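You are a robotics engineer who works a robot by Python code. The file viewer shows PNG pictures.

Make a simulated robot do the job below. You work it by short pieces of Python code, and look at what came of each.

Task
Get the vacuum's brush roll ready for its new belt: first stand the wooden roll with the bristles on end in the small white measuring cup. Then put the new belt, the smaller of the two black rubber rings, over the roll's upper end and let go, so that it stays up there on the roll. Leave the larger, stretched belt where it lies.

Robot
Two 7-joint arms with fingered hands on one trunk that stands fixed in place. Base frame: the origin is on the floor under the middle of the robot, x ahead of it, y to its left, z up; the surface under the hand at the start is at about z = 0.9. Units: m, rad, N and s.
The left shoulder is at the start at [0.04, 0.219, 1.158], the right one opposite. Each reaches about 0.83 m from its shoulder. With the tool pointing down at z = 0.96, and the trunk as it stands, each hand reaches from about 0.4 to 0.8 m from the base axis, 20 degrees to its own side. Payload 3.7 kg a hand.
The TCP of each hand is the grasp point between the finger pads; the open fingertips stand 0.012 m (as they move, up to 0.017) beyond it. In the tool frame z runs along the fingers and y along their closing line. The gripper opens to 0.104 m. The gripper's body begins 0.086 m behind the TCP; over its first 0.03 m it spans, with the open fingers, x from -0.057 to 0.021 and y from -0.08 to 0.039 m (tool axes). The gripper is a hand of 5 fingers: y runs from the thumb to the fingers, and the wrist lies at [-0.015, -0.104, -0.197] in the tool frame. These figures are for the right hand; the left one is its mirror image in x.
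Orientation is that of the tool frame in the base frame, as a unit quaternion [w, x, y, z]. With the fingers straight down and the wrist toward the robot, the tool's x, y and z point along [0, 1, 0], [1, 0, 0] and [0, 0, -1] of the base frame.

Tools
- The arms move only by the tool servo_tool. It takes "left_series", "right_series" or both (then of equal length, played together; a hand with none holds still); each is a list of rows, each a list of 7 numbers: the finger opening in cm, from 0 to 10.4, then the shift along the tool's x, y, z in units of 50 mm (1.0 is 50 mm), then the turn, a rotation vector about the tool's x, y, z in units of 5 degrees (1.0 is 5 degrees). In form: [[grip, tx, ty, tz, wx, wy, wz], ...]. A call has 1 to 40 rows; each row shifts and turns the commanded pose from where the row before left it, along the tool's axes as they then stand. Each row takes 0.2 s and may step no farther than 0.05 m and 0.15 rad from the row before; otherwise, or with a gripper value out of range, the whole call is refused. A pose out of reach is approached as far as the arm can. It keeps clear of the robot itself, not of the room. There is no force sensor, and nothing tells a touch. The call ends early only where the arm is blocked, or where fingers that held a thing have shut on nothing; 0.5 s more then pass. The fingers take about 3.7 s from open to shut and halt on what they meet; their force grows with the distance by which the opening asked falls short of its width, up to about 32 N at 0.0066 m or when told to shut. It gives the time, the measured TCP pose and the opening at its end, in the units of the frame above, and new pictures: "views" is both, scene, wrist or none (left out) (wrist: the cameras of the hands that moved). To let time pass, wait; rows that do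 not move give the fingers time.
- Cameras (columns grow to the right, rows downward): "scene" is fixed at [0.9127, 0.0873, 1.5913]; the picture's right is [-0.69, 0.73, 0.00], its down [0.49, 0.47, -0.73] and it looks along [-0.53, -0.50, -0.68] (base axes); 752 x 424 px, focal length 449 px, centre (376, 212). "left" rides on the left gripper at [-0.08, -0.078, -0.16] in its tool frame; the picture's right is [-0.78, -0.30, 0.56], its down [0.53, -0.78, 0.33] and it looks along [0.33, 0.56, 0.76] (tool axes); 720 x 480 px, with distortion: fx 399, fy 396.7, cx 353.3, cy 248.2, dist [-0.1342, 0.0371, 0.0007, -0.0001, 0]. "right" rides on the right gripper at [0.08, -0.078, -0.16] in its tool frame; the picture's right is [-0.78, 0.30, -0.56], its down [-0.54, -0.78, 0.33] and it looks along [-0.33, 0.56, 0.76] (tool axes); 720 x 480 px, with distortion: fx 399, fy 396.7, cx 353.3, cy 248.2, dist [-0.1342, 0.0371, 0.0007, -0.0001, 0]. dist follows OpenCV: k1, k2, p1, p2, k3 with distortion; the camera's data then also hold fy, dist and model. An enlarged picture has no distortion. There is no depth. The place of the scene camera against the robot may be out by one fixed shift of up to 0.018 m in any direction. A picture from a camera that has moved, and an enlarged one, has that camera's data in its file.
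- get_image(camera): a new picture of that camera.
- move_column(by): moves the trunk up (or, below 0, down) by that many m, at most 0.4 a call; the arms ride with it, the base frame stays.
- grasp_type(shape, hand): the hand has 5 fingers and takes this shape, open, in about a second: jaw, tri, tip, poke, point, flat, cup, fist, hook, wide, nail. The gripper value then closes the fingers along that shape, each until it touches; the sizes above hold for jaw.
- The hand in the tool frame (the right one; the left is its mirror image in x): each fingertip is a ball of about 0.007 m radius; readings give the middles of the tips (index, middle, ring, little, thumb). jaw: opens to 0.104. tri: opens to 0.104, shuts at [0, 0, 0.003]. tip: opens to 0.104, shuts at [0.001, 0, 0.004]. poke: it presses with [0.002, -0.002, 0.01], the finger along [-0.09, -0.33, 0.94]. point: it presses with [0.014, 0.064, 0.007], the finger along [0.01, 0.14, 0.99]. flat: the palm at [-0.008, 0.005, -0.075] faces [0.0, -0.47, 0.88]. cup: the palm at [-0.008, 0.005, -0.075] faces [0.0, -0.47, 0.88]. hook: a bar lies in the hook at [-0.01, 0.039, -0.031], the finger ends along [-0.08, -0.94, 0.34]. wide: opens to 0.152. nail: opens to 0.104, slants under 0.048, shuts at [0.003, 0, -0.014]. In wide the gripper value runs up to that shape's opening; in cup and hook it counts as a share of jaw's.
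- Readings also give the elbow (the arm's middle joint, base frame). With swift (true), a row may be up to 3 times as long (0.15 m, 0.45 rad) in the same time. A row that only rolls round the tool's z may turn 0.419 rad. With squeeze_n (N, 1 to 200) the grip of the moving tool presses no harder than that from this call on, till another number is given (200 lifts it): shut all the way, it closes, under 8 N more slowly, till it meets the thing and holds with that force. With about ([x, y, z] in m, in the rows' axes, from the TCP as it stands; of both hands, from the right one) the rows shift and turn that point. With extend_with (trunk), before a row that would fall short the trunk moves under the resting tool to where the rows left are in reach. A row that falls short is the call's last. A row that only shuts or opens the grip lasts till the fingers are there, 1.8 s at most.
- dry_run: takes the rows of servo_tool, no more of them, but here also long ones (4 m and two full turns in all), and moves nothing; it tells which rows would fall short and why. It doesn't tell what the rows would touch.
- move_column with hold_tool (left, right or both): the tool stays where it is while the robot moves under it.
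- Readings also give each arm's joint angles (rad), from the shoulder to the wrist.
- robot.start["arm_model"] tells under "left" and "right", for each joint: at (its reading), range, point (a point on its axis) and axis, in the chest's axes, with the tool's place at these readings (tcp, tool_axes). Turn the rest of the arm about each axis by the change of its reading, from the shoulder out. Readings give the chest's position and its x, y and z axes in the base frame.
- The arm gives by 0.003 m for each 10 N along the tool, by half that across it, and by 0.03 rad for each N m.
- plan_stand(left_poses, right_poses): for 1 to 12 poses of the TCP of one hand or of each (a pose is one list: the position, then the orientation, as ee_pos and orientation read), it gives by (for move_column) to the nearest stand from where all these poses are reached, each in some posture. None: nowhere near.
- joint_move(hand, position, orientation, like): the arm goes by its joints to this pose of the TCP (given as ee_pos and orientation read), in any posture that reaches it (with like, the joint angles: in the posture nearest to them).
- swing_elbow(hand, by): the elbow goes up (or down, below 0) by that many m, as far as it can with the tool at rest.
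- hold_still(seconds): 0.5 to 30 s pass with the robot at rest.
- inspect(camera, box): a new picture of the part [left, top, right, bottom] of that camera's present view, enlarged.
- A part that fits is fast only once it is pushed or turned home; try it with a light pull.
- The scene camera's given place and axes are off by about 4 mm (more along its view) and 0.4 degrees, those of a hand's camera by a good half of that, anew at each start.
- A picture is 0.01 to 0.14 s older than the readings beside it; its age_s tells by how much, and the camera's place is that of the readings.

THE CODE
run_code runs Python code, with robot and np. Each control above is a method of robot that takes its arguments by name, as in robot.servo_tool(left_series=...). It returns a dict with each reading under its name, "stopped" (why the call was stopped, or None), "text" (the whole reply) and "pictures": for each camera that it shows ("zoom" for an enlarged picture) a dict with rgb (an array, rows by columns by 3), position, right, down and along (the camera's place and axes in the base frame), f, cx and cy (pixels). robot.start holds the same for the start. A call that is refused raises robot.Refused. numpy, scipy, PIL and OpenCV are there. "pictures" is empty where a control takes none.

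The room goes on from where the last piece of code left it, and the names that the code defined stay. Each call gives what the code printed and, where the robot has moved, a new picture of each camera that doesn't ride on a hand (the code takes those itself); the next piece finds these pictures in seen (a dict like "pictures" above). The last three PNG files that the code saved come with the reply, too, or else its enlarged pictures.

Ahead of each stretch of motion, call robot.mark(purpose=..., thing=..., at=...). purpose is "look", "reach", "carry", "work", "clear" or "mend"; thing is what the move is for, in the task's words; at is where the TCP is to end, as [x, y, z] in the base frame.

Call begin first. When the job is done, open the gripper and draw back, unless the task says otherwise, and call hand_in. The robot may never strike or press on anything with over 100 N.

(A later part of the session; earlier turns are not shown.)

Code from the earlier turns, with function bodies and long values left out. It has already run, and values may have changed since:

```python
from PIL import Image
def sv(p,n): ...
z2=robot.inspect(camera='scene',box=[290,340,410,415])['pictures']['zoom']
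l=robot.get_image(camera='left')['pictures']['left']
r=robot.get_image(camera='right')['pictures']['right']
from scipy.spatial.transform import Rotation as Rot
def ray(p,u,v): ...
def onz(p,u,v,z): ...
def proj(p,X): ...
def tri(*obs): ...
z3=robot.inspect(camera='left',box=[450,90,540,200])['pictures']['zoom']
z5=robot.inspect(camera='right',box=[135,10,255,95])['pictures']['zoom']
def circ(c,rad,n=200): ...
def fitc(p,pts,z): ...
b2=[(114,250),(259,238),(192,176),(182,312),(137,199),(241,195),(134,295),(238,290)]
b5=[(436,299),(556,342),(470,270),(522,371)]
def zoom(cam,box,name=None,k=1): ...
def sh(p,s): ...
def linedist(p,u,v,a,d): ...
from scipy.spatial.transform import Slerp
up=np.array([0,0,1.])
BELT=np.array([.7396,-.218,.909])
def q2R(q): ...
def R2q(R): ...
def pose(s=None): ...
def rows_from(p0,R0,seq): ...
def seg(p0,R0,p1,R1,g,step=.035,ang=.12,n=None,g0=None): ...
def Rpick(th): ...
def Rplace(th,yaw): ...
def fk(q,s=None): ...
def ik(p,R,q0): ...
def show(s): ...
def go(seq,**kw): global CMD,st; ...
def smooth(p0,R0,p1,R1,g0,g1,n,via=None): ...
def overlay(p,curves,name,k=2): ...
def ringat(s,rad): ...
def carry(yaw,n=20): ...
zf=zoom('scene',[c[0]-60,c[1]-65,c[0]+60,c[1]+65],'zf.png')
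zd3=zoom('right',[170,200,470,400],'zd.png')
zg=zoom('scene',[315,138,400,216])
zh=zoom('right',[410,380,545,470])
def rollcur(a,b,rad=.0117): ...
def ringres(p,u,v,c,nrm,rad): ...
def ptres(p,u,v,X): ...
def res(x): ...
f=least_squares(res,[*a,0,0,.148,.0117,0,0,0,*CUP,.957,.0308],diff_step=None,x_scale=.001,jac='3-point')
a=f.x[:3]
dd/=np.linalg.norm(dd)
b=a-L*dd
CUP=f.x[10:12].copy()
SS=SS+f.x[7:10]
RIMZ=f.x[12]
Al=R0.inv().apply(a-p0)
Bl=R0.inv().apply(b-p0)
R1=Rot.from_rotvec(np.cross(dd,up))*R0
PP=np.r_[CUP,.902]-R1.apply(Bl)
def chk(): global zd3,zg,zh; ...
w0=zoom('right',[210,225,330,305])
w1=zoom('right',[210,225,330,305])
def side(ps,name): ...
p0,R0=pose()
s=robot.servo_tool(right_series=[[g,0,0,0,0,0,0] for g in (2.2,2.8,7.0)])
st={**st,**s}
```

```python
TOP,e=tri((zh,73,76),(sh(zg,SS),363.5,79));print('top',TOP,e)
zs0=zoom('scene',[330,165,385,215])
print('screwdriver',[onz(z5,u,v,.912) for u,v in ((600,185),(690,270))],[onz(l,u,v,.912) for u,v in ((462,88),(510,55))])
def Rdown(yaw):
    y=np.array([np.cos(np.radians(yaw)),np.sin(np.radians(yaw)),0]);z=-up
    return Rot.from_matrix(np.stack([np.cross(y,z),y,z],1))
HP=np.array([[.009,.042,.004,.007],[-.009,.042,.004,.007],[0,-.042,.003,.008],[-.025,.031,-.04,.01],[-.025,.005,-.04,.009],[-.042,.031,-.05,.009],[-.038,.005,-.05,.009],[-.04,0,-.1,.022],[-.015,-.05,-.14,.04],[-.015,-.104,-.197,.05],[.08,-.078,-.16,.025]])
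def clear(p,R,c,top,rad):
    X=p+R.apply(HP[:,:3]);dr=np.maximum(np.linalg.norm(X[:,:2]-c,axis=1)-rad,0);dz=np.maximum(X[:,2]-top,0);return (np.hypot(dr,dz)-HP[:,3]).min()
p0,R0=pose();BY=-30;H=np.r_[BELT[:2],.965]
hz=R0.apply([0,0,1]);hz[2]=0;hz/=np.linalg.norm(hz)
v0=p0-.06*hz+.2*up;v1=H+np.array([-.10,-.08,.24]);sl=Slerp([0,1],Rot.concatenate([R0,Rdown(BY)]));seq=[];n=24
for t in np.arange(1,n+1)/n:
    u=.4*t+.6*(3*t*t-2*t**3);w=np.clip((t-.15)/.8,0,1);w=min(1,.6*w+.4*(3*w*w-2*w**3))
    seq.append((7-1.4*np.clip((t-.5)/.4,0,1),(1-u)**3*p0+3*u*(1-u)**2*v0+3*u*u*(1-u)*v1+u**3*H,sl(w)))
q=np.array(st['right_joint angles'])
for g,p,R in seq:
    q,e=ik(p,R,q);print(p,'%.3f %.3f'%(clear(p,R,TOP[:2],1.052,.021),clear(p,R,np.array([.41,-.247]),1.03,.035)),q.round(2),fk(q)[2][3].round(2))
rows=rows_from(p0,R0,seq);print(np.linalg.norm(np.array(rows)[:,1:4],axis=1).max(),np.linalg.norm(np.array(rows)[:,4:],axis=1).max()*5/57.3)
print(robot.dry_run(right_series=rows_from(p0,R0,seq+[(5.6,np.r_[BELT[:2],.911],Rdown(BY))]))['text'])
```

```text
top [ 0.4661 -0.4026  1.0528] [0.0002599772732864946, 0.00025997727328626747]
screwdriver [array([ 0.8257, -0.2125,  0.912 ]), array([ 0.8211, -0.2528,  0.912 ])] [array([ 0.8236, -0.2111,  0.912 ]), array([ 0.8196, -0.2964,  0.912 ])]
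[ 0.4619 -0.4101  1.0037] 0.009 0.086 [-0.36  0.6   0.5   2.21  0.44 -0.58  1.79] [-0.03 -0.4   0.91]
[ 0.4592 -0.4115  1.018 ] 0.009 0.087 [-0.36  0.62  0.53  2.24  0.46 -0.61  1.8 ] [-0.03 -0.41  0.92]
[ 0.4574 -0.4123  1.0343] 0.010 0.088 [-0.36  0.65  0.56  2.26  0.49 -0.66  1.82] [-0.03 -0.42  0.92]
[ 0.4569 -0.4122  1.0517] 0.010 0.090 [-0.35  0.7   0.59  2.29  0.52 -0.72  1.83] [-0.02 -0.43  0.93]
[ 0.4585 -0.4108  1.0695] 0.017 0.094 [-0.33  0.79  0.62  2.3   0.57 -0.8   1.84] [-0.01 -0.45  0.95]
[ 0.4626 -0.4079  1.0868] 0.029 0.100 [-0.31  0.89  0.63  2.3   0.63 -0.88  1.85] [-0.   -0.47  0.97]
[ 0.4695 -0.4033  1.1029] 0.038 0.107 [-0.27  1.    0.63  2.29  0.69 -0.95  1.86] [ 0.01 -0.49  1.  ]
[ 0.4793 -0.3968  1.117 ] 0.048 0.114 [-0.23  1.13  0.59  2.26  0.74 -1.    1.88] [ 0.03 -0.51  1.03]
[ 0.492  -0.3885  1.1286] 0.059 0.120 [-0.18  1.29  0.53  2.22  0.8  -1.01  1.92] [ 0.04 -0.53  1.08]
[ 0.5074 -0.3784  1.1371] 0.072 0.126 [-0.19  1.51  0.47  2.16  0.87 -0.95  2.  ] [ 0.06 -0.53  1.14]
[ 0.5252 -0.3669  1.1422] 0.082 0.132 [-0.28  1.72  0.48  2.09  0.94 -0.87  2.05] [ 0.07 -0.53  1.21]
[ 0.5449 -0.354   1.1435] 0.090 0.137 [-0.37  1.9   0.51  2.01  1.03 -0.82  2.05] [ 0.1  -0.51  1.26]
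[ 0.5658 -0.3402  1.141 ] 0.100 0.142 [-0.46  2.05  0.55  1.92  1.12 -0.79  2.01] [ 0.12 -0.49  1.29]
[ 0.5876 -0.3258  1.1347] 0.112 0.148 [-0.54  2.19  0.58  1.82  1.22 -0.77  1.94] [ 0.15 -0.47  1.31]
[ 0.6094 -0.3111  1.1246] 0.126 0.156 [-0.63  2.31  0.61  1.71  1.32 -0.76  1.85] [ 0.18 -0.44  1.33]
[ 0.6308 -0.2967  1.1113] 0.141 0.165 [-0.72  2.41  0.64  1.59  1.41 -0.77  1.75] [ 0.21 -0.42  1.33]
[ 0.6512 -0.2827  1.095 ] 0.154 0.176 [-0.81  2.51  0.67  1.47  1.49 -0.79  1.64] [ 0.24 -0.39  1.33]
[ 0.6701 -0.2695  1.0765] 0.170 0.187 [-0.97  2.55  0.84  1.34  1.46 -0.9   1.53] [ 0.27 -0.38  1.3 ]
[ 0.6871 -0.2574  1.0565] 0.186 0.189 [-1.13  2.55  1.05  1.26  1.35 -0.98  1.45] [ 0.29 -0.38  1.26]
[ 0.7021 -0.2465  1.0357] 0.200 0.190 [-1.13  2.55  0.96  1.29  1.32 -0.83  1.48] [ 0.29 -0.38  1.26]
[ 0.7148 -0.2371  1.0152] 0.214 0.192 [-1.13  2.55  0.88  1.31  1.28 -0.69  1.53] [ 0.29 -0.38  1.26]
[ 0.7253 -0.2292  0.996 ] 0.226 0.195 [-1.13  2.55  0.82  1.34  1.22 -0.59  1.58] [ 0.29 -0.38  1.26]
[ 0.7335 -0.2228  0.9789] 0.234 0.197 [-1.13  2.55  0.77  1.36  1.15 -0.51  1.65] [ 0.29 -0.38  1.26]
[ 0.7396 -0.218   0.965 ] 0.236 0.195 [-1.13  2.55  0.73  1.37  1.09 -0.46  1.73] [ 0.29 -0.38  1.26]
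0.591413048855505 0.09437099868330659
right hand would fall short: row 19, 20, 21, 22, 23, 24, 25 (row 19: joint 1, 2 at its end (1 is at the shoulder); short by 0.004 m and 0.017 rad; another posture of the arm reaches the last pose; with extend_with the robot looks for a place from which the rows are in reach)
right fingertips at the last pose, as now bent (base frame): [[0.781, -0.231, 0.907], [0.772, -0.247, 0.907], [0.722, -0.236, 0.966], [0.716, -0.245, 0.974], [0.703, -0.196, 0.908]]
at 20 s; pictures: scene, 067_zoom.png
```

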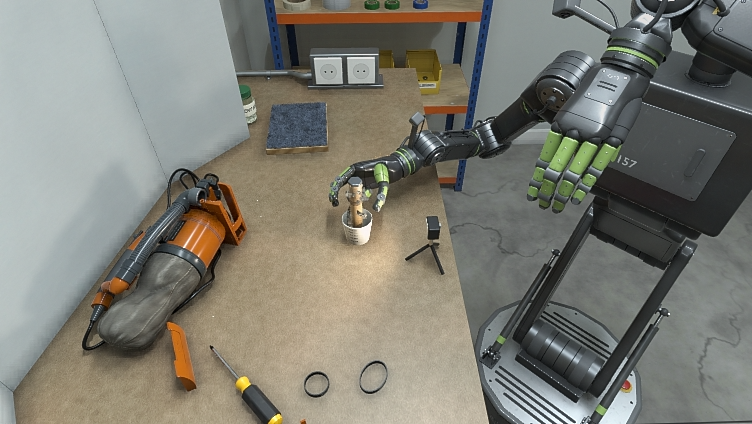

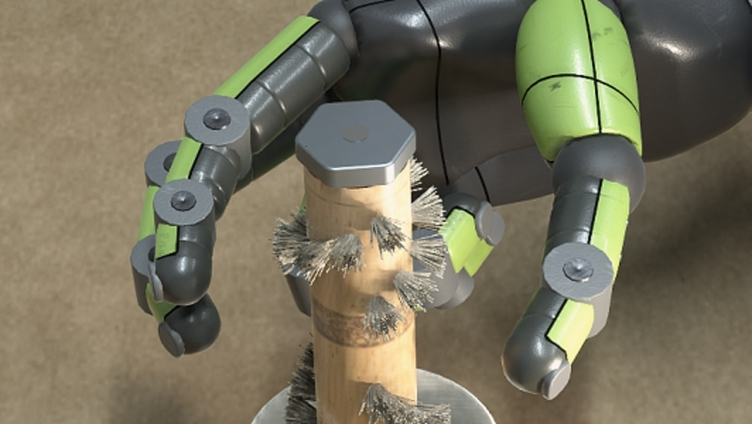

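```python
def path(BY,t0,t1,n=24,h0=.2,h1=.24):
    v0=p0-.06*hz+h0*up;v1=H+np.array([-.06,-.06,h1]);sl=Slerp([0,1],Rot.concatenate([R0,Rdown(BY)]));seq=[]
    for t in np.arange(1,n+1)/n:
        u=.4*t+.6*(3*t*t-2*t**3);w=np.clip((t-t0)/(t1-t0),0,1);w=min(1,.6*w+.4*(3*w*w-2*w**3))
        seq.append((7-1.4*np.clip((t-.5)/.4,0,1),(1-u)**3*p0+3*u*(1-u)**2*v0+3*u*u*(1-u)*v1+u**3*H,sl(w)))
    return seq
for BY in (-30,-15,0):
  for t0,t1 in ((.15,.95),(.3,1),(.42,1)):
    seq=path(BY,t0,t1);q=np.array(st['right_joint angles'])
    ext=[(5.6,np.r_[BELT[:2],.911],Rdown(BY)),(5.6,np.r_[BELT[:2],1.0],Rdown(BY)),(5.6,np.array([.6,-.33,1.1]),Rdown(BY)),(5.6,TOP+.04*up,Rdown(-35)),(5.6,TOP-.01*up,Rdown(-35))]
    for g,p,R in seq+ext[:1]: q,e=ik(p,R,q)
    print(BY,t0,q.round(2),fk(q)[2][3].round(2),robot.dry_run(right_series=rows_from(p0,R0,seq+ext))['text'].split('\n')[0][:200])
```

```text
-30 0.15 [-1.13  2.55  0.62  1.43  0.92 -0.37  1.95] [ 0.29 -0.39  1.26] right hand would fall short: row 19, 20, 21, 22, 23, 24, 25, 26, 27 (row 19: joint 1, 2 at its end (1 is at the shoulder); short by 0.018 m and 0.052 rad; another posture of the arm reaches the last p
-30 0.3 [ 1.37  0.1  -0.94  0.43  0.46 -1.17  0.85] [ 0.35 -0.23  1.11] every row is in reach
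-30 0.42 [ 1.36  0.1  -0.9   0.43  0.43 -1.17  0.84] [ 0.35 -0.23  1.1 ] every row is in reach
-15 0.15 [-1.13  2.55  0.6   1.42  0.83 -0.29  1.84] [ 0.29 -0.39  1.26] right hand would fall short: row 19, 20, 21, 22, 23, 24, 25, 26, 27 (row 19: joint 1, 2 at its end (1 is at the shoulder); short by 0.003 m and 0.017 rad; another posture of the arm reaches the last p
-15 0.3 [ 1.32  0.2  -0.93  0.57  0.6  -1.11  0.59] [ 0.35 -0.26  1.09] every row is in reach
-15 0.42 [ 1.32  0.2  -0.9   0.57  0.57 -1.11  0.58] [ 0.35 -0.26  1.09] every row is in reach
0 0.15 [-1.13  2.55  0.59  1.4   0.74 -0.21  1.73] [ 0.29 -0.39  1.26] right hand would fall short: row 20, 21, 22, 23, 24, 25, 26, 27 (row 20: joint 1, 2 at its end (1 is at the shoulder); short by 0.02 m and 0.07 rad; another posture of the arm reaches the last pose; w
0 0.3 [ 1.32  0.24 -0.9   0.57  0.78 -1.04  0.24] [ 0.35 -0.28  1.09] every row is in reach
0 0.42 [ 1.32  0.24 -0.88  0.57  0.76 -1.04  0.24] [ 0.35 -0.28  1.09] every row is in reach
at 20 s; pictures: scene
```

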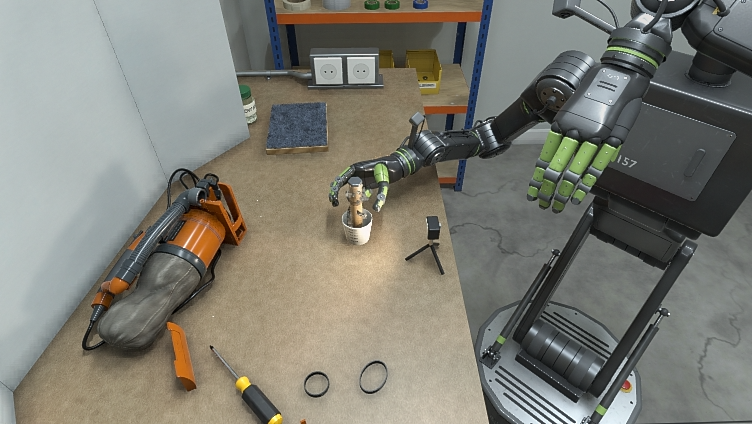

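```python
def armclear(q,c,top,rad):
    P=fk(q)[2];t=np.linspace(0,1,15)[:,None]
    X=np.r_[P[2]+(P[3]-P[2])*t,P[3]+(P[4]-P[3])*t,P[4]+(P[5]-P[4])*t,P[5]+(P[6]-P[5])*t]
    dr=np.maximum(np.linalg.norm(X[:,:2]-c,axis=1)-rad,0);dz=np.maximum(X[:,2]-top,0);return np.hypot(dr,dz).min()-.05
TRI=np.array([.413,-.25])
zt=zoom('left',[630,230,720,320],'zt.png')
print(tri((sh(zf,SS),627,298),(r,117,181)))
for BY,t0,h0,h1 in ((-20,.3,.2,.24),(-20,.3,.24,.32)):
    seq=path(BY,t0,1,h0=h0,h1=h1);q=np.array(st['right_joint angles'])
    for g,p,R in seq+[(5.6,np.r_[BELT[:2],.911],Rdown(BY))]:
        q,e=ik(p,R,q);print(p.round(3),'hand %.3f %.3f arm %.3f %.3f'%(clear(p,R,TOP[:2],1.052,.021),clear(p,R,TRI,1.025,.035),armclear(q,TOP[:2],1.052,.021),armclear(q,TRI,1.025,.035)),q.round(2),fk(q)[2][3].round(2))
    print(robot.dry_run(right_series=rows_from(p0,R0,seq))['text'].split('\n')[0][:200])
```

```text
(array([ 0.4129, -0.2514,  1.0116]), [0.0017165301961850393, 0.0017165301961850402])
[ 0.462 -0.41   1.004] hand 0.009 0.083 arm 0.103 0.123 [-0.36  0.6   0.5   2.21  0.44 -0.58  1.79] [-0.03 -0.4   0.91]
[ 0.459 -0.411  1.018] hand 0.009 0.083 arm 0.106 0.126 [-0.36  0.62  0.53  2.24  0.46 -0.62  1.8 ] [-0.03 -0.41  0.92]
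[ 0.458 -0.412  1.034] hand 0.010 0.084 arm 0.107 0.128 [-0.35  0.65  0.55  2.26  0.48 -0.66  1.82] [-0.03 -0.42  0.92]
[ 0.458 -0.412  1.052] hand 0.010 0.087 arm 0.107 0.130 [-0.33  0.68  0.57  2.29  0.5  -0.72  1.84] [-0.02 -0.43  0.93]
[ 0.461 -0.41   1.07 ] hand 0.017 0.092 arm 0.107 0.132 [-0.3   0.72  0.58  2.3   0.52 -0.77  1.87] [-0.01 -0.43  0.93]
[ 0.466 -0.406  1.087] hand 0.020 0.100 arm 0.105 0.132 [-0.24  0.76  0.57  2.31  0.52 -0.83  1.9 ] [ 0.   -0.44  0.94]
[ 0.475 -0.401  1.103] hand 0.024 0.108 arm 0.102 0.130 [-0.17  0.8   0.53  2.31  0.51 -0.89  1.93] [ 0.02 -0.45  0.94]
[ 0.486 -0.393  1.117] hand 0.031 0.116 arm 0.100 0.132 [-0.09  0.88  0.48  2.29  0.53 -0.95  1.95] [ 0.04 -0.47  0.96]
[ 0.501 -0.384  1.129] hand 0.043 0.124 arm 0.099 0.134 [ 0.01  0.99  0.39  2.26  0.57 -1.    1.96] [ 0.06 -0.49  0.99]
[ 0.519 -0.373  1.137] hand 0.056 0.131 arm 0.099 0.137 [ 0.16  1.08  0.24  2.21  0.61 -1.04  1.95] [ 0.08 -0.5   1.02]
[ 0.538 -0.36   1.142] hand 0.067 0.138 arm 0.100 0.140 [ 0.39  1.1   0.04  2.14  0.65 -1.1   1.88] [ 0.11 -0.5   1.03]
[ 0.56  -0.346  1.144] hand 0.079 0.145 arm 0.103 0.143 [ 0.61  1.05 -0.13  2.06  0.68 -1.19  1.76] [ 0.15 -0.49  1.04]
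[ 0.582 -0.332  1.141] hand 0.090 0.152 arm 0.108 0.146 [ 0.78  0.97 -0.26  1.97  0.68 -1.26  1.64] [ 0.18 -0.48  1.04]
[ 0.605 -0.317  1.135] hand 0.101 0.161 arm 0.103 0.137 [ 0.91  0.89 -0.37  1.87  0.68 -1.32  1.52] [ 0.21 -0.46  1.05]
[ 0.627 -0.302  1.125] hand 0.116 0.166 arm 0.087 0.122 [ 1.02  0.82 -0.46  1.76  0.67 -1.36  1.42] [ 0.24 -0.44  1.06]
[ 0.648 -0.288  1.111] hand 0.132 0.170 arm 0.072 0.107 [ 1.1   0.74 -0.54  1.64  0.65 -1.38  1.31] [ 0.26 -0.42  1.06]
[ 0.668 -0.274  1.095] hand 0.146 0.173 arm 0.061 0.091 [ 1.17  0.67 -0.61  1.51  0.64 -1.39  1.22] [ 0.28 -0.41  1.07]
[ 0.685 -0.262  1.076] hand 0.160 0.173 arm 0.053 0.077 [ 1.22  0.6  -0.68  1.39  0.62 -1.39  1.12] [ 0.3  -0.39  1.08]
[ 0.7   -0.251  1.056] hand 0.173 0.174 arm 0.052 0.064 [ 1.27  0.53 -0.74  1.26  0.61 -1.38  1.03] [ 0.31 -0.37  1.09]
[ 0.713 -0.241  1.036] hand 0.183 0.176 arm 0.055 0.053 [ 1.3   0.46 -0.79  1.12  0.6  -1.36  0.95] [ 0.32 -0.34  1.09]
[ 0.723 -0.233  1.015] hand 0.193 0.178 arm 0.063 0.045 [ 1.33  0.39 -0.83  0.99  0.59 -1.34  0.87] [ 0.33 -0.32  1.1 ]
[ 0.73  -0.227  0.996] hand 0.203 0.181 arm 0.074 0.041 [ 1.36  0.32 -0.87  0.85  0.58 -1.31  0.8 ] [ 0.34 -0.3   1.11]
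[ 0.736 -0.222  0.979] hand 0.212 0.185 arm 0.087 0.042 [ 1.39  0.25 -0.9   0.71  0.57 -1.27  0.72] [ 0.35 -0.28  1.11]
[ 0.74  -0.218  0.965] hand 0.220 0.188 arm 0.102 0.046 [ 1.41  0.19 -0.92  0.58  0.57 -1.23  0.66] [ 0.35 -0.26  1.12]
[ 0.74  -0.218  0.911] hand 0.203 0.162 arm 0.091 0.016 [ 1.33  0.18 -0.93  0.54  0.55 -1.13  0.68] [ 0.35 -0.26  1.1 ]
every row is in reach
[ 0.462 -0.41   1.006] hand 0.009 0.083 arm 0.103 0.123 [-0.36  0.6   0.5   2.21  0.44 -0.58  1.79] [-0.03 -0.4   0.91]
[ 0.459 -0.411  1.023] hand 0.009 0.083 arm 0.106 0.126 [-0.36  0.63  0.53  2.25  0.47 -0.63  1.81] [-0.03 -0.41  0.92]
[ 0.458 -0.412  1.043] hand 0.010 0.085 arm 0.107 0.129 [-0.34  0.67  0.57  2.27  0.5  -0.69  1.83] [-0.03 -0.42  0.92]
[ 0.458 -0.412  1.065] hand 0.014 0.092 arm 0.109 0.133 [-0.32  0.71  0.59  2.3   0.52 -0.75  1.86] [-0.02 -0.43  0.93]
[ 0.461 -0.41   1.087] hand 0.026 0.101 arm 0.110 0.138 [-0.27  0.76  0.6   2.32  0.54 -0.82  1.89] [-0.   -0.44  0.94]
[ 0.466 -0.406  1.109] hand 0.036 0.114 arm 0.113 0.142 [-0.21  0.81  0.59  2.32  0.55 -0.89  1.93] [ 0.01 -0.46  0.95]
[ 0.475 -0.401  1.13 ] hand 0.045 0.128 arm 0.114 0.145 [-0.13  0.87  0.55  2.32  0.56 -0.96  1.98] [ 0.03 -0.47  0.96]
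[ 0.486 -0.393  1.149] hand 0.061 0.141 arm 0.119 0.152 [-0.04  0.98  0.49  2.3   0.59 -1.01  2.01] [ 0.05 -0.49  0.99]
[ 0.501 -0.384  1.165] hand 0.078 0.153 arm 0.125 0.161 [ 0.08  1.11  0.38  2.25  0.64 -1.04  2.03] [ 0.07 -0.5   1.03]
[ 0.519 -0.373  1.177] hand 0.095 0.164 arm 0.131 0.169 [ 0.29  1.21  0.17  2.19  0.7  -1.07  2.02] [ 0.09 -0.52  1.06]
[ 0.538 -0.36   1.185] hand 0.110 0.173 arm 0.139 0.177 [ 0.59  1.16 -0.06  2.11  0.75 -1.17  1.89] [ 0.13 -0.51  1.06]
[ 0.56  -0.346  1.189] hand 0.122 0.181 arm 0.146 0.184 [ 0.81  1.07 -0.22  2.02  0.76 -1.27  1.75] [ 0.17 -0.49  1.07]
[ 0.582 -0.332  1.187] hand 0.134 0.187 arm 0.142 0.177 [ 0.97  0.98 -0.33  1.92  0.75 -1.34  1.63] [ 0.2  -0.48  1.07]
[ 0.605 -0.317  1.181] hand 0.145 0.192 arm 0.123 0.162 [ 1.08  0.9  -0.43  1.82  0.74 -1.39  1.51] [ 0.23 -0.46  1.08]
[ 0.627 -0.302  1.169] hand 0.155 0.196 arm 0.106 0.146 [ 1.17  0.82 -0.52  1.71  0.73 -1.42  1.41] [ 0.25 -0.44  1.09]
[ 0.648 -0.288  1.153] hand 0.165 0.200 arm 0.091 0.129 [ 1.24  0.74 -0.59  1.59  0.71 -1.43  1.31] [ 0.27 -0.42  1.09]
[ 0.668 -0.274  1.134] hand 0.176 0.205 arm 0.080 0.113 [ 1.28  0.67 -0.66  1.47  0.69 -1.43  1.21] [ 0.29 -0.4   1.1 ]
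[ 0.685 -0.262  1.11 ] hand 0.184 0.205 arm 0.073 0.097 [ 1.32  0.6  -0.72  1.35  0.68 -1.42  1.12] [ 0.3  -0.39  1.11]
[ 0.7   -0.251  1.085] hand 0.191 0.200 arm 0.069 0.083 [ 1.35  0.53 -0.78  1.23  0.66 -1.4   1.03] [ 0.32 -0.37  1.11]
[ 0.713 -0.241  1.058] hand 0.199 0.195 arm 0.068 0.069 [ 1.37  0.46 -0.83  1.1   0.65 -1.38  0.95] [ 0.33 -0.35  1.11]
[ 0.723 -0.233  1.031] hand 0.203 0.191 arm 0.071 0.058 [ 1.38  0.4  -0.87  0.98  0.63 -1.35  0.88] [ 0.34 -0.33  1.11]
[ 0.73  -0.227  1.006] hand 0.208 0.189 arm 0.078 0.051 [ 1.39  0.33 -0.91  0.85  0.62 -1.31  0.8 ] [ 0.34 -0.3   1.12]
[ 0.736 -0.222  0.983] hand 0.214 0.188 arm 0.089 0.048 [ 1.41  0.26 -0.94  0.71  0.61 -1.27  0.74] [ 0.35 -0.28  1.12]
[ 0.74  -0.218  0.965] hand 0.220 0.188 arm 0.101 0.049 [ 1.42  0.19 -0.96  0.58  0.61 -1.22  0.67] [ 0.35 -0.26  1.12]
[ 0.74  -0.218  0.911] hand 0.203 0.162 arm 0.090 0.018 [ 1.34  0.18 -0.98  0.54  0.59 -1.13  0.7 ] [ 0.35 -0.26  1.1 ]
every row is in reach
at 20 s; pictures: scene, zt.png
```

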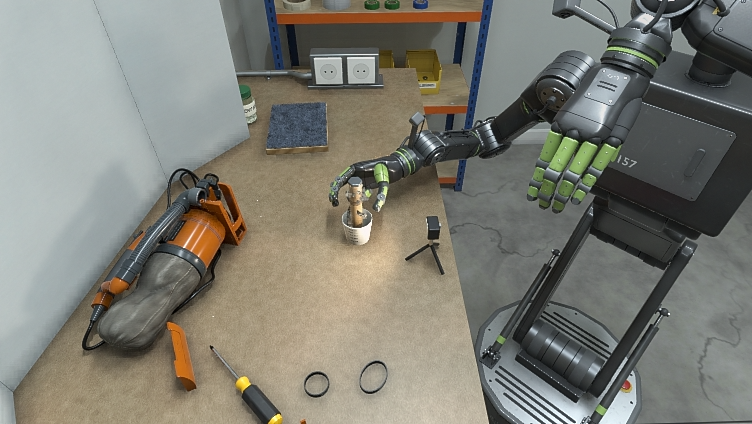

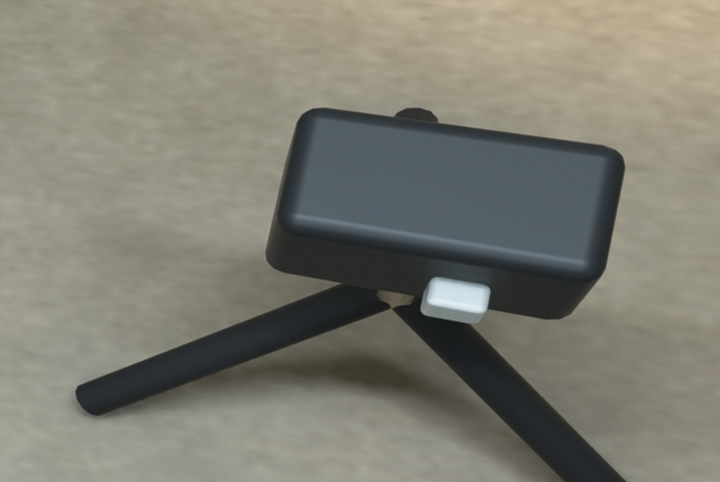

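```python
BY=-20;seq=path(BY,.3,1,h0=.24,h1=.32)
robot.mark(purpose='reach',thing='new belt (smaller black ring)',at=[float(BELT[0]),float(BELT[1]),.912])
s=go(seq[:20],views='wrist');r5=s['pictures']['right'];sv(r5,'r5.png')
q=np.array(st['right_joint angles'])
for g,p,R in seq[20:]+[(5.6,np.r_[BELT[:2],.911],Rdown(BY))]:
    q,e=ik(p,R,q);print(p.round(3),'arm %.3f %.3f'%(armclear(q,TOP[:2],1.052,.021),armclear(q,TRI,1.015,.035)),q.round(2),fk(q)[2][3].round(3))
c=proj(r5,BELT)[0];print(c)
zi=zoom('right',[c[0]-60,c[1]-40,c[0]+60,c[1]+40],'zi.png')
```

```text
t 24.3 stopped None 
pos [0.7152, -0.2394, 1.0573] [-0.036, 0.845, 0.516, 0.137] w 0.0583 
tips [[0.0094, 0.0364, 0.0044], [-0.0087, 0.0367, 0.0041], [-0.0249, -0.0067, -0.0546], [-0.035, -0.0084, -0.0618], [0.0003, -0.0365, 0.0031]] 
q [1.382, 0.464, -0.86, 1.105, 0.66, -1.381, 0.972] elbow [0.3275, -0.3467, 1.1175] chest [0.0043, -0.0016, 1.1588]
err mm [ 2.5678  1.8774 -0.8104] deg [-0.1719  0.3052 -0.1727]
[ 0.723 -0.233  1.031] arm 0.070 0.071 [ 1.38  0.41 -0.9   1.    0.65 -1.35  0.9 ] [ 0.337 -0.331  1.116]
[ 0.73  -0.227  1.006] arm 0.076 0.062 [ 1.39  0.34 -0.94  0.87  0.64 -1.31  0.83] [ 0.345 -0.31   1.117]
[ 0.736 -0.222  0.983] arm 0.085 0.058 [ 1.4   0.28 -0.97  0.75  0.63 -1.27  0.76] [ 0.35  -0.289  1.119]
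[ 0.74  -0.218  0.965] arm 0.097 0.058 [ 1.42  0.21 -0.99  0.62  0.63 -1.23  0.69] [ 0.355 -0.269  1.122]
[ 0.74  -0.218  0.911] arm 0.085 0.028 [ 1.34  0.2  -1.    0.59  0.6  -1.14  0.72] [ 0.351 -0.265  1.097]
[251.8125 362.4239]
at 24 s; pictures: scene, r5.png, zi.png
```

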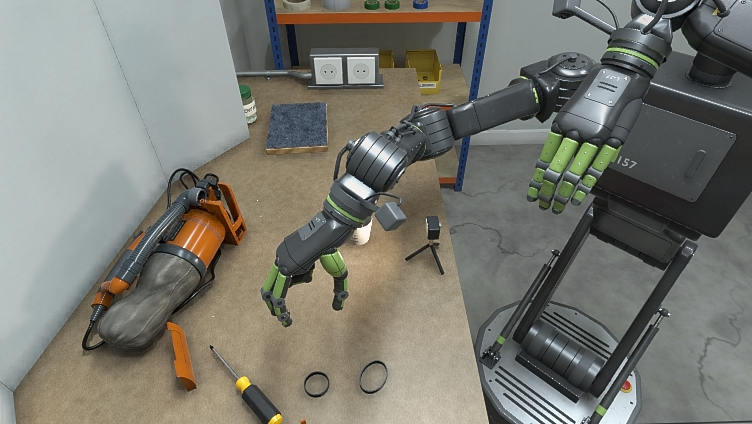

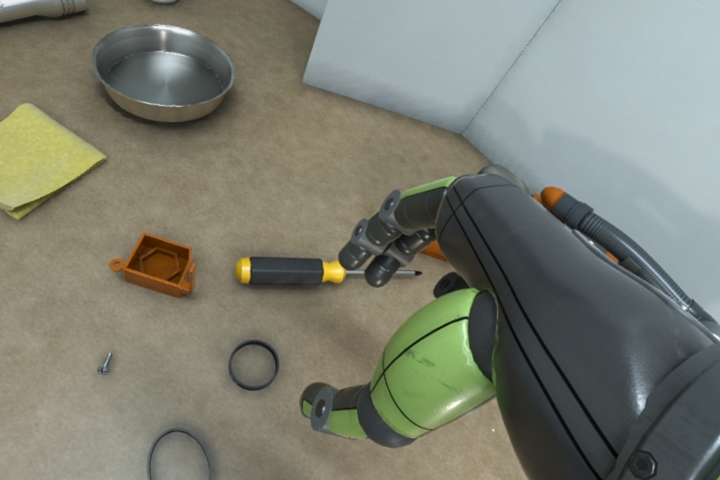

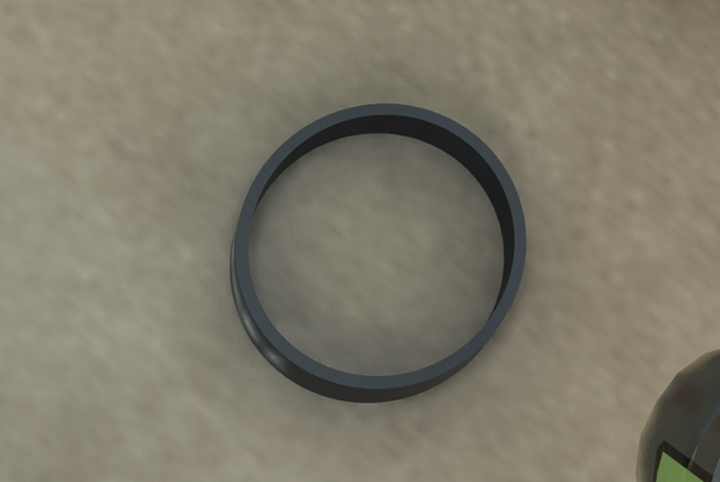

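```python
bi=[(384,103),(526,240),(378,389),(234,250)];bin_=[(384,114.5),(513,240),(378,376),(248,250)]
print(fitc(zi,bi,.909),fitc(zi,bin_,.909))
print(tri((zi,380,246),(z3,350,132),(z5,495.5,320.5)),tri((zi,380,246),(sh(z2,SS),187,244)))
cc=fitc(zi,bi,.909)[0]
for h in (.007,.008,.009): print(h,ringres(z5,515,387,np.r_[fitc(z5,b5,.909)[0][:2],.909-h],up,.0199),ringres(z2,182,326,np.r_[fitc(z2,b2,.909)[0][:2],.909-h],up,.02))
BELT=np.r_[cc[:2],.909]
p0,R0=pose();H=np.r_[BELT[:2],.93]
s=go(smooth(p0,R0,H,Rdown(BY),5.6,5.6,8,via=[H+.06*up]),views='wrist');r6=s['pictures']['right']
q=np.array(st['right_joint angles']);print(armclear(q,TRI,1.015,.035))
def bchk():
    global zj,zk
    p,R=pose()
    zj=zoom('right',[225,240,465,400]);zk=zoom('scene',[265,340,375,410])
    cur=[(circ(BELT,.02),'red'),(circ(BELT-.008*up,.02),'red')]+[([p+R.apply(st['right_fingertips'][i])],'cyan') for i in (0,1,4)]
    overlay(zj,cur,'o1.png');overlay(sh(zk,SS),cur,'o2.png')
bchk()
```

```text
(array([ 0.7387, -0.2201,  0.0201]), np.float64(1.4775363200218022e-05)) (array([ 0.7387, -0.2201,  0.0183]), np.float64(5.686883969453424e-05))
(array([ 0.7374, -0.2184,  0.9114]), [0.0007824903989269506, 0.001221625871997639, 0.0006006823647950986]) (array([ 0.7391, -0.2198,  0.9043]), [0.0006787778907744049, 0.0006787778907744402])
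0.007 0.0006051550750462419 0.0003841089680584885
0.008 -8.313346755612972e-06 -4.095965276085324e-05
0.009 -0.0006113250109929688 -0.0004492859085524731
t 26.3 stopped None 
pos [0.7399, -0.2221, 0.9324] [0.0, 0.819, 0.574, 0.001] w 0.0558 
tips [[0.0083, 0.0354, 0.0044], [-0.0094, 0.0353, 0.0039], [-0.0243, -0.0086, -0.0548], [-0.035, -0.0084, -0.0618], [-0.0002, -0.035, 0.0028]] 
q [1.368, 0.225, -1.011, 0.628, 0.628, -1.185, 0.716] elbow [0.3476, -0.275, 1.105] chest [0.0041, -0.0016, 1.1583]
err mm [ 1.1742 -1.9884  2.4   ] deg [ 0.0657 -0.0939  0.0497]
0.04126172004640362
at 26 s; pictures: scene, o1.png, o2.png
```

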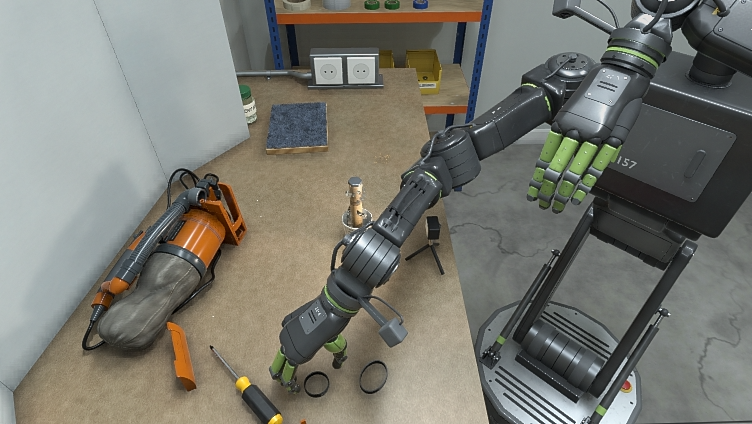

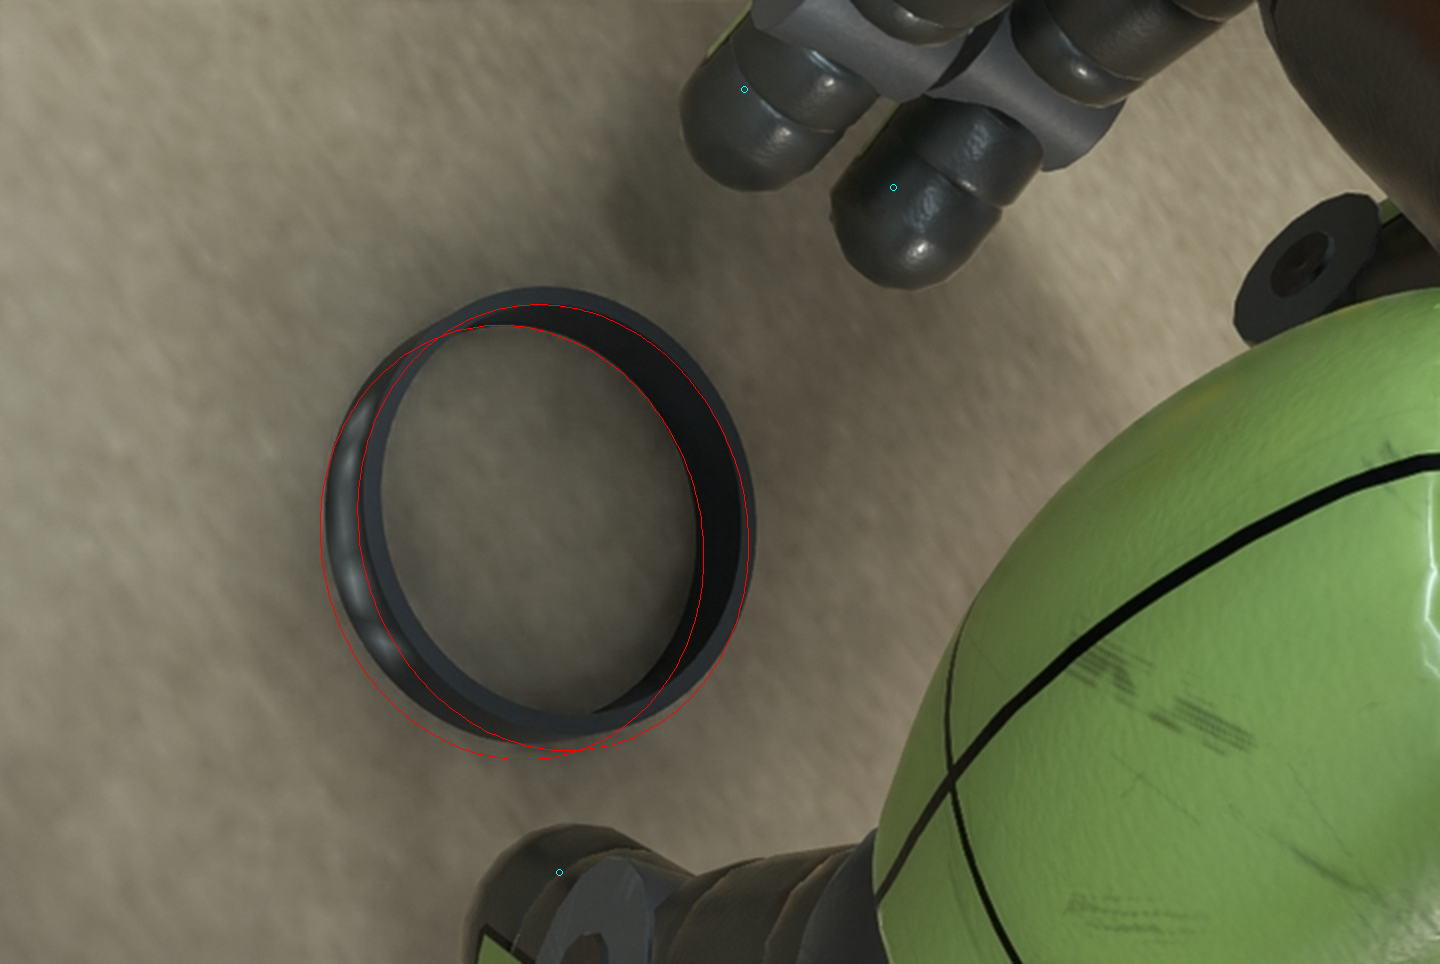

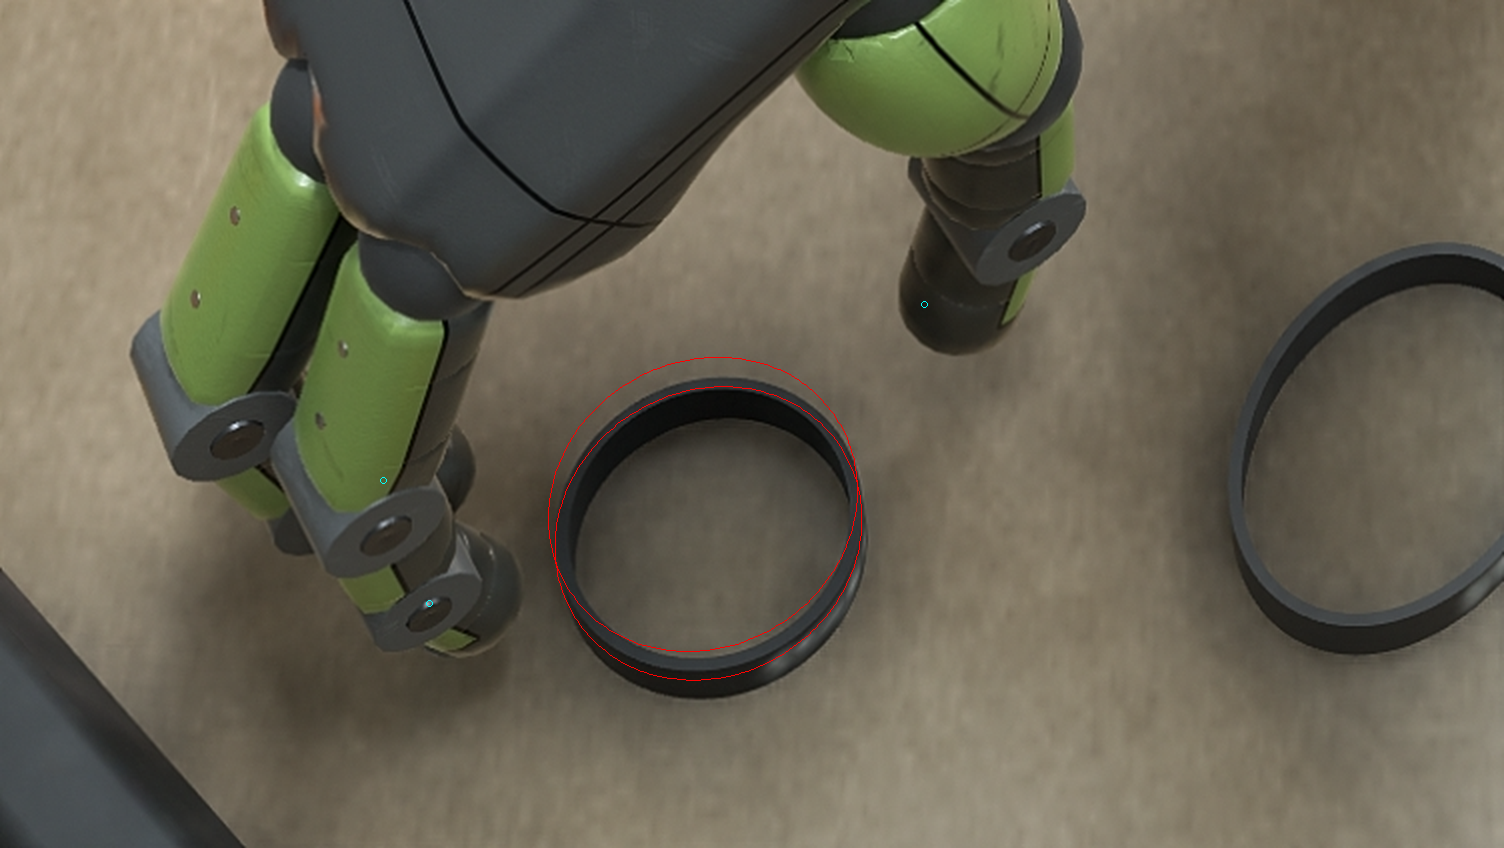

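```python
p,R=pose();Z=sh(zk,SS)
O=dict(index=((376,59),(233,300)),middle=((451,109),(210,233)),thumb=((287,455),(478,148)),belt=((280,256),(355,262)))
T={}
for k,(a_,b_) in O.items():
    X,e=tri((zj,*a_),(Z,*b_));T[k]=X;print(k,X,R.inv().apply(X-p),e)
bj=[(271,143),(378,264),(291,368),(182,246)]
for z in (.905,.907,.909,.911):print(z,fitc(zj,bj,z),fitc(zi,bi,z))
print(R.inv().apply(zj['position']-p))
print(fk(st['right_joint angles'])[0])
```

```text
index [ 0.7724 -0.2243  0.9298] [0.0091 0.0313 0.0027] [0.0017446984461161558, 0.0017446984461162993]
middle [ 0.7658 -0.2407  0.9314] [-0.0086  0.0307  0.001 ] [0.0010861572151077586, 0.0010861572151080667]
thumb [ 0.7042 -0.2077  0.9341] [ 0.0014 -0.0384 -0.0017] [0.001490894938447851, 0.0014908949384476583]
belt [ 0.7396 -0.2187  0.9083] [ 0.003  -0.0014  0.0241] [0.0013588052127943826, 0.0013588052127942204]
0.905 (array([ 0.7413, -0.223 ,  0.0207]), np.float64(6.40494356502451e-05)) (array([ 0.7399, -0.2208,  0.0203]), np.float64(1.4960983279806161e-05))
0.907 (array([ 0.7408, -0.2219,  0.0205]), np.float64(6.336914443755282e-05)) (array([ 0.7393, -0.2204,  0.0202]), np.float64(1.4868173241158744e-05))
0.909 (array([ 0.7403, -0.2208,  0.0203]), np.float64(6.268885319981807e-05)) (array([ 0.7387, -0.2201,  0.0201]), np.float64(1.4775363200218022e-05))
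0.911 (array([ 0.7397, -0.2197,  0.02  ]), np.float64(6.200856198137344e-05)) (array([ 0.7382, -0.2198,  0.02  ]), np.float64(1.4682553160897532e-05))
[ 0.0789 -0.079  -0.1609]
[ 0.7383 -0.2204  0.9341]
at 26 s; pictures: none, as the robot has not moved
```

```python
p0,R0=pose();G2=p0+R0.apply([.002,.0013,.0215])
s=go(smooth(p0,R0,G2,R0,5.6,5.0,5,via=[G2+.012*up]))
print(armclear(np.array(st['right_joint angles']),TRI,1.015,.035),fk(st['right_joint angles'])[0])
BELT=np.array([.7403,-.2208,.9085]);bchk()
```

```text
t 27.7 stopped None 
pos [0.7395, -0.219, 0.9126] [0.0, 0.819, 0.574, 0.002] w 0.0485 
tips [[0.0088, 0.0321, 0.0034], [-0.0091, 0.0307, 0.0035], [-0.0244, -0.0068, -0.0546], [-0.035, -0.0084, -0.0618], [0.0003, -0.0329, 0.0024]] 
q [1.346, 0.202, -1.012, 0.583, 0.614, -1.136, 0.717] elbow [0.3515, -0.264, 1.0979] chest [0.0033, -0.0007, 1.158]
err mm [-2.3396  1.6389  1.6952] deg [ 0.0658 -0.0938 -0.    ]
0.03063917508717133 [ 0.74   -0.2167  0.9145]
at 28 s; pictures: scene, o1.png, o2.png
```

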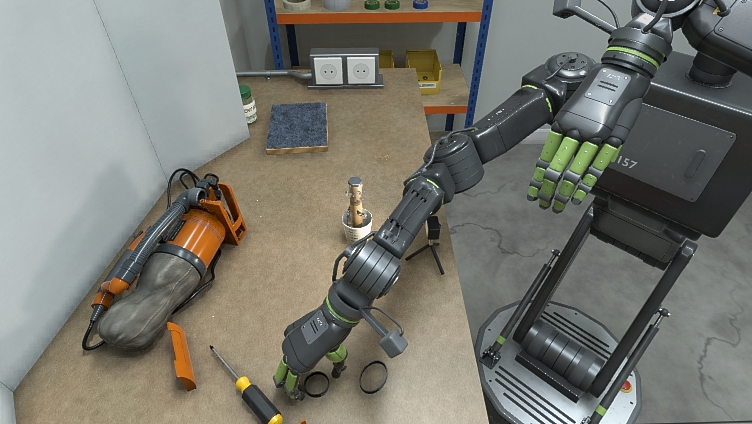

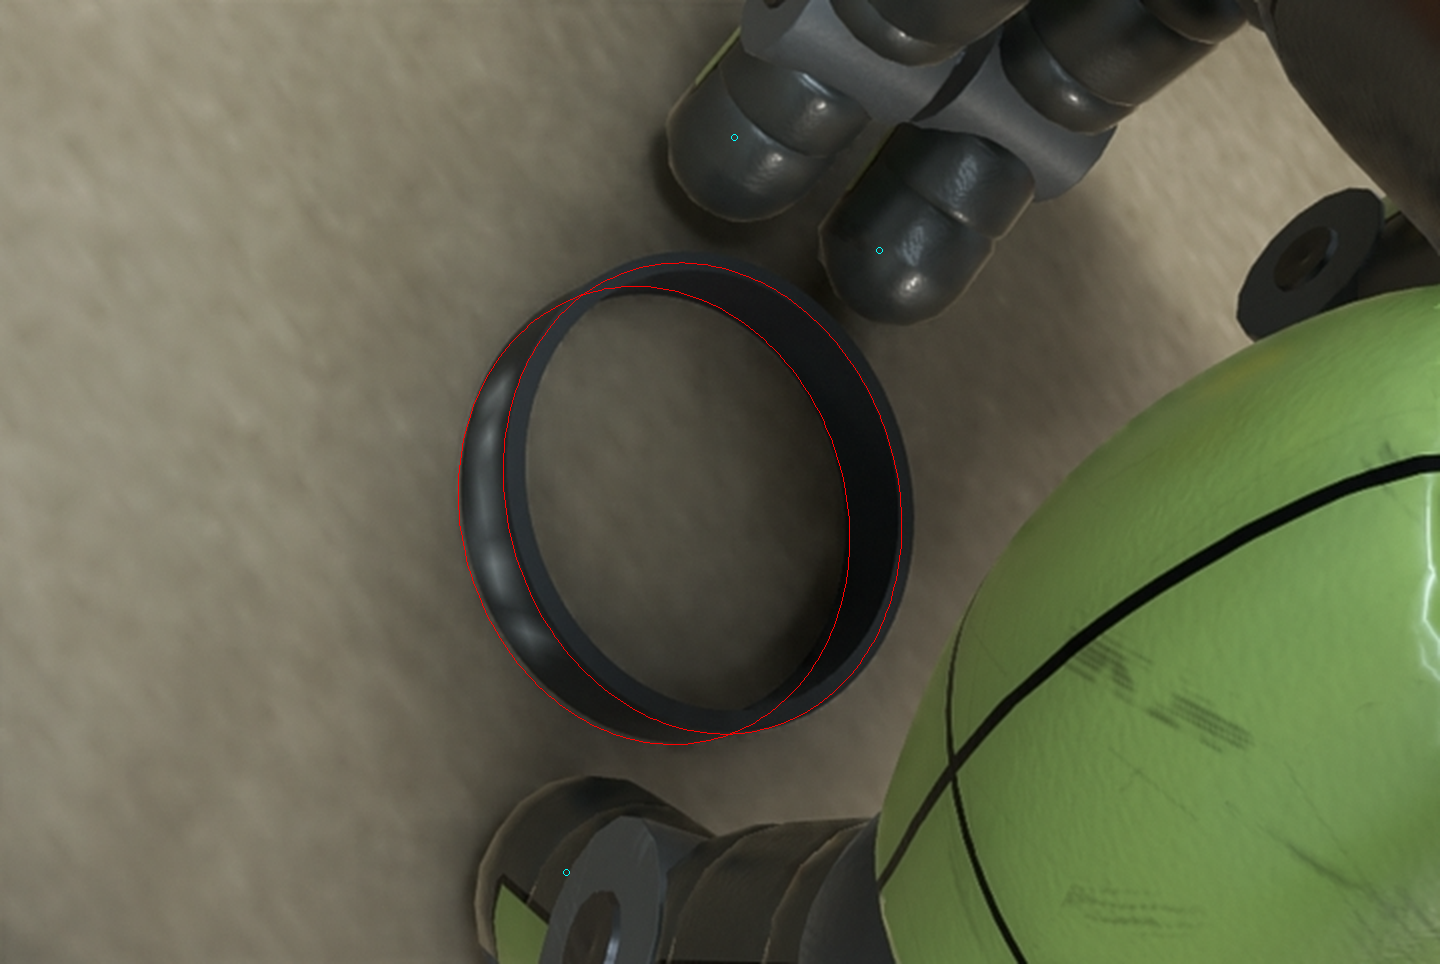

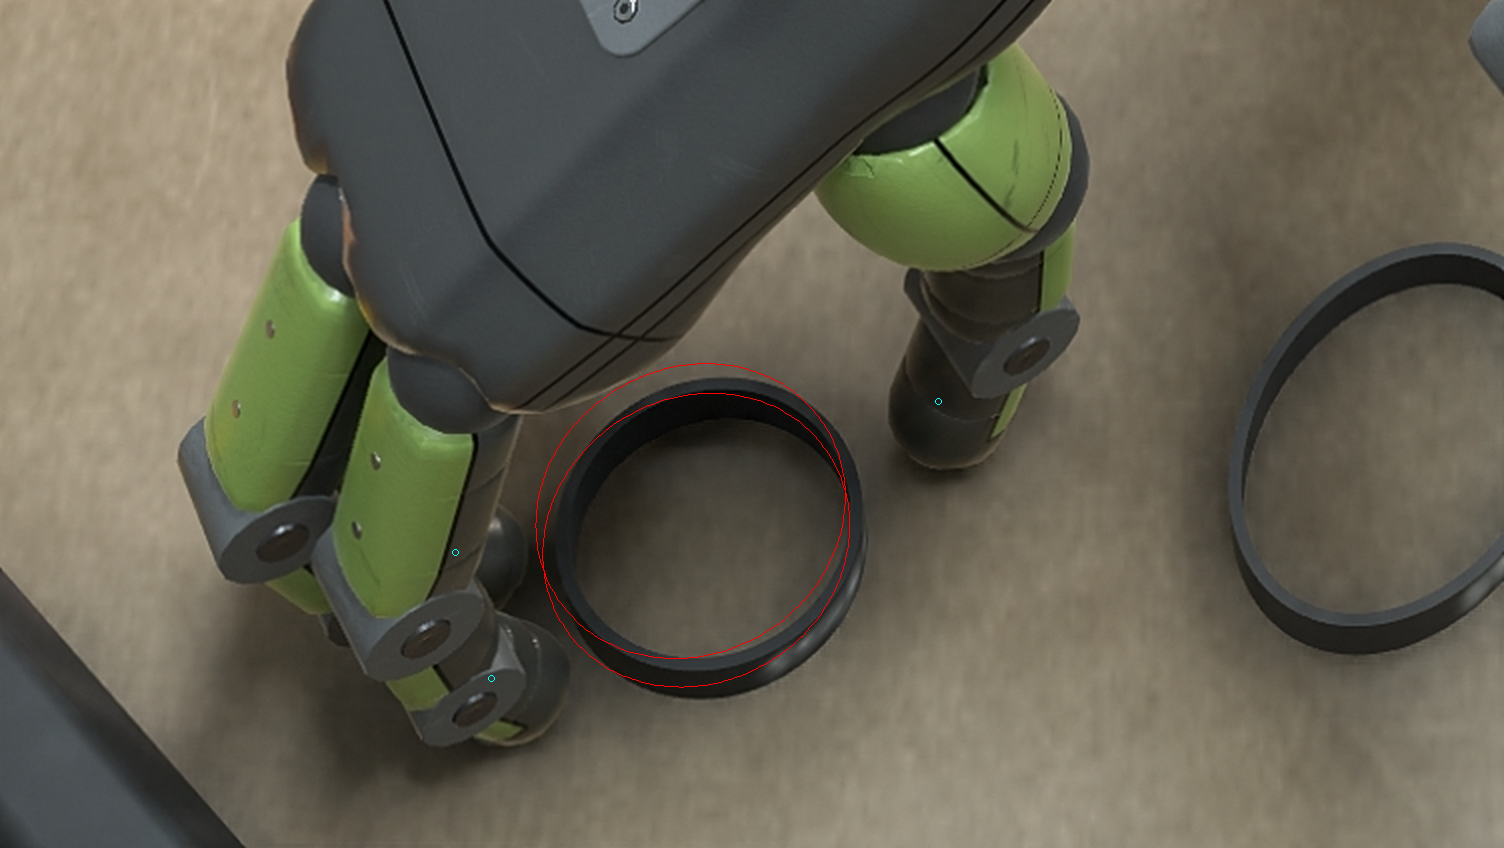

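```python
p,R=pose();Z=sh(zk,SS)
O=dict(index=((371,73),(257,344)),middle=((448,124),(236,278)),thumb=((287,441),(474,205)),belt=((355,247),(355,262)))
for k,(a_,b_) in O.items():
    X,e=tri((zj,*a_),(Z,*b_));T[k]=X;print(k,X,R.inv().apply(X-p),e)
bj=[(344,126),(457,262),(365,367),(254,232)]
for z in (.905,.907,.909,.911):print(z,fitc(zj,bj,z))
print(R.inv().apply(zj['position']-p))
l2=robot.get_image(camera='left')['pictures']['left'];sv(l2,'l2.png')
zl=zoom('left',[445,85,545,152],'zl.png')
```

```text
index [ 0.7713 -0.2197  0.9108] [0.0102 0.0301 0.0019] [0.0017721777985762576, 0.001772177798575974]
middle [ 0.7644 -0.2357  0.9128] [-0.0072  0.0291 -0.0002] [0.0014266394795318831, 0.0014266394795319345]
thumb [ 0.7083 -0.2067  0.9104] [ 0.0009 -0.0336  0.0021] [0.0012411931017136553, 0.0012411931017135024]
belt [ 0.7398 -0.2182  0.9097] [ 0.0009 -0.      0.0029] [0.0014875184082120778, 0.0014875184082118987]
0.905 (array([ 0.7419, -0.224 ,  0.021 ]), np.float64(2.734267864813733e-05))
0.907 (array([ 0.7413, -0.2227,  0.0207]), np.float64(2.7019288093715205e-05))
0.909 (array([ 0.7407, -0.2215,  0.0205]), np.float64(2.669589754209986e-05))
0.911 (array([ 0.7402, -0.2202,  0.0202]), np.float64(2.6372506984399108e-05))
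[ 0.0805 -0.0775 -0.1614]
at 28 s; pictures: l2.png, zl.png
```

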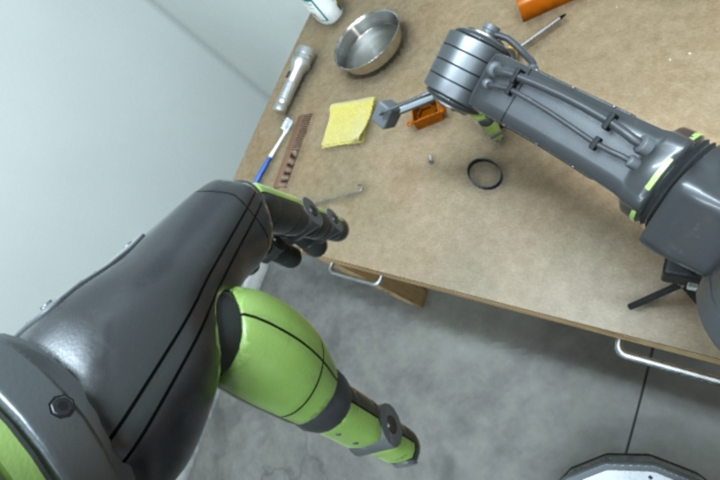

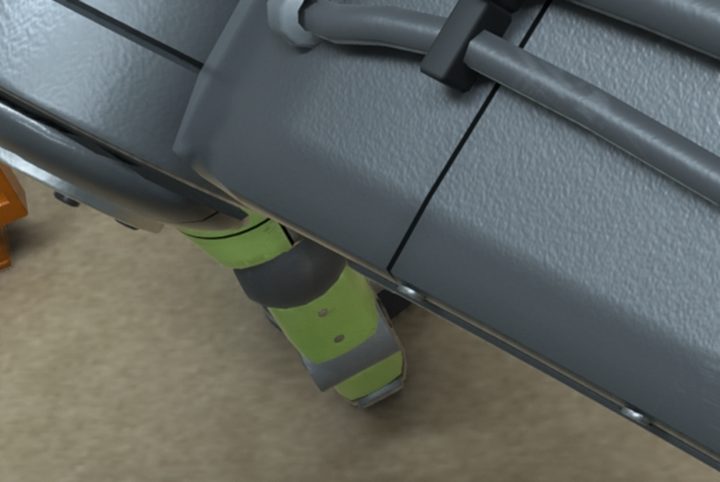

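```python
s=robot.servo_tool(right_series=[[4.5,0,.0005/.05,.0014/.05,0,0,0],[3.3,0,0,0,0,0,0],[3.3,0,0,0,0,0,0]],squeeze_n=5);st={**st,**s};show(st)
bchk()
```

```text
t 29.2 stopped None 
pos [0.7413, -0.2186, 0.911] [-0.001, 0.818, 0.575, 0.004] w 0.0298 
tips [[0.0094, 0.0222, 0.0033], [-0.009, 0.0213, 0.0036], [-0.0244, -0.0061, -0.0628], [-0.0356, -0.0061, -0.0687], [0.0001, -0.0179, 0.0022]] 
q [1.346, 0.199, -1.011, 0.572, 0.614, -1.126, 0.716] elbow [0.3488, -0.2641, 1.0983] chest [0.0022, -0.0001, 1.1575]
at 29 s; pictures: scene, o1.png, o2.png
```

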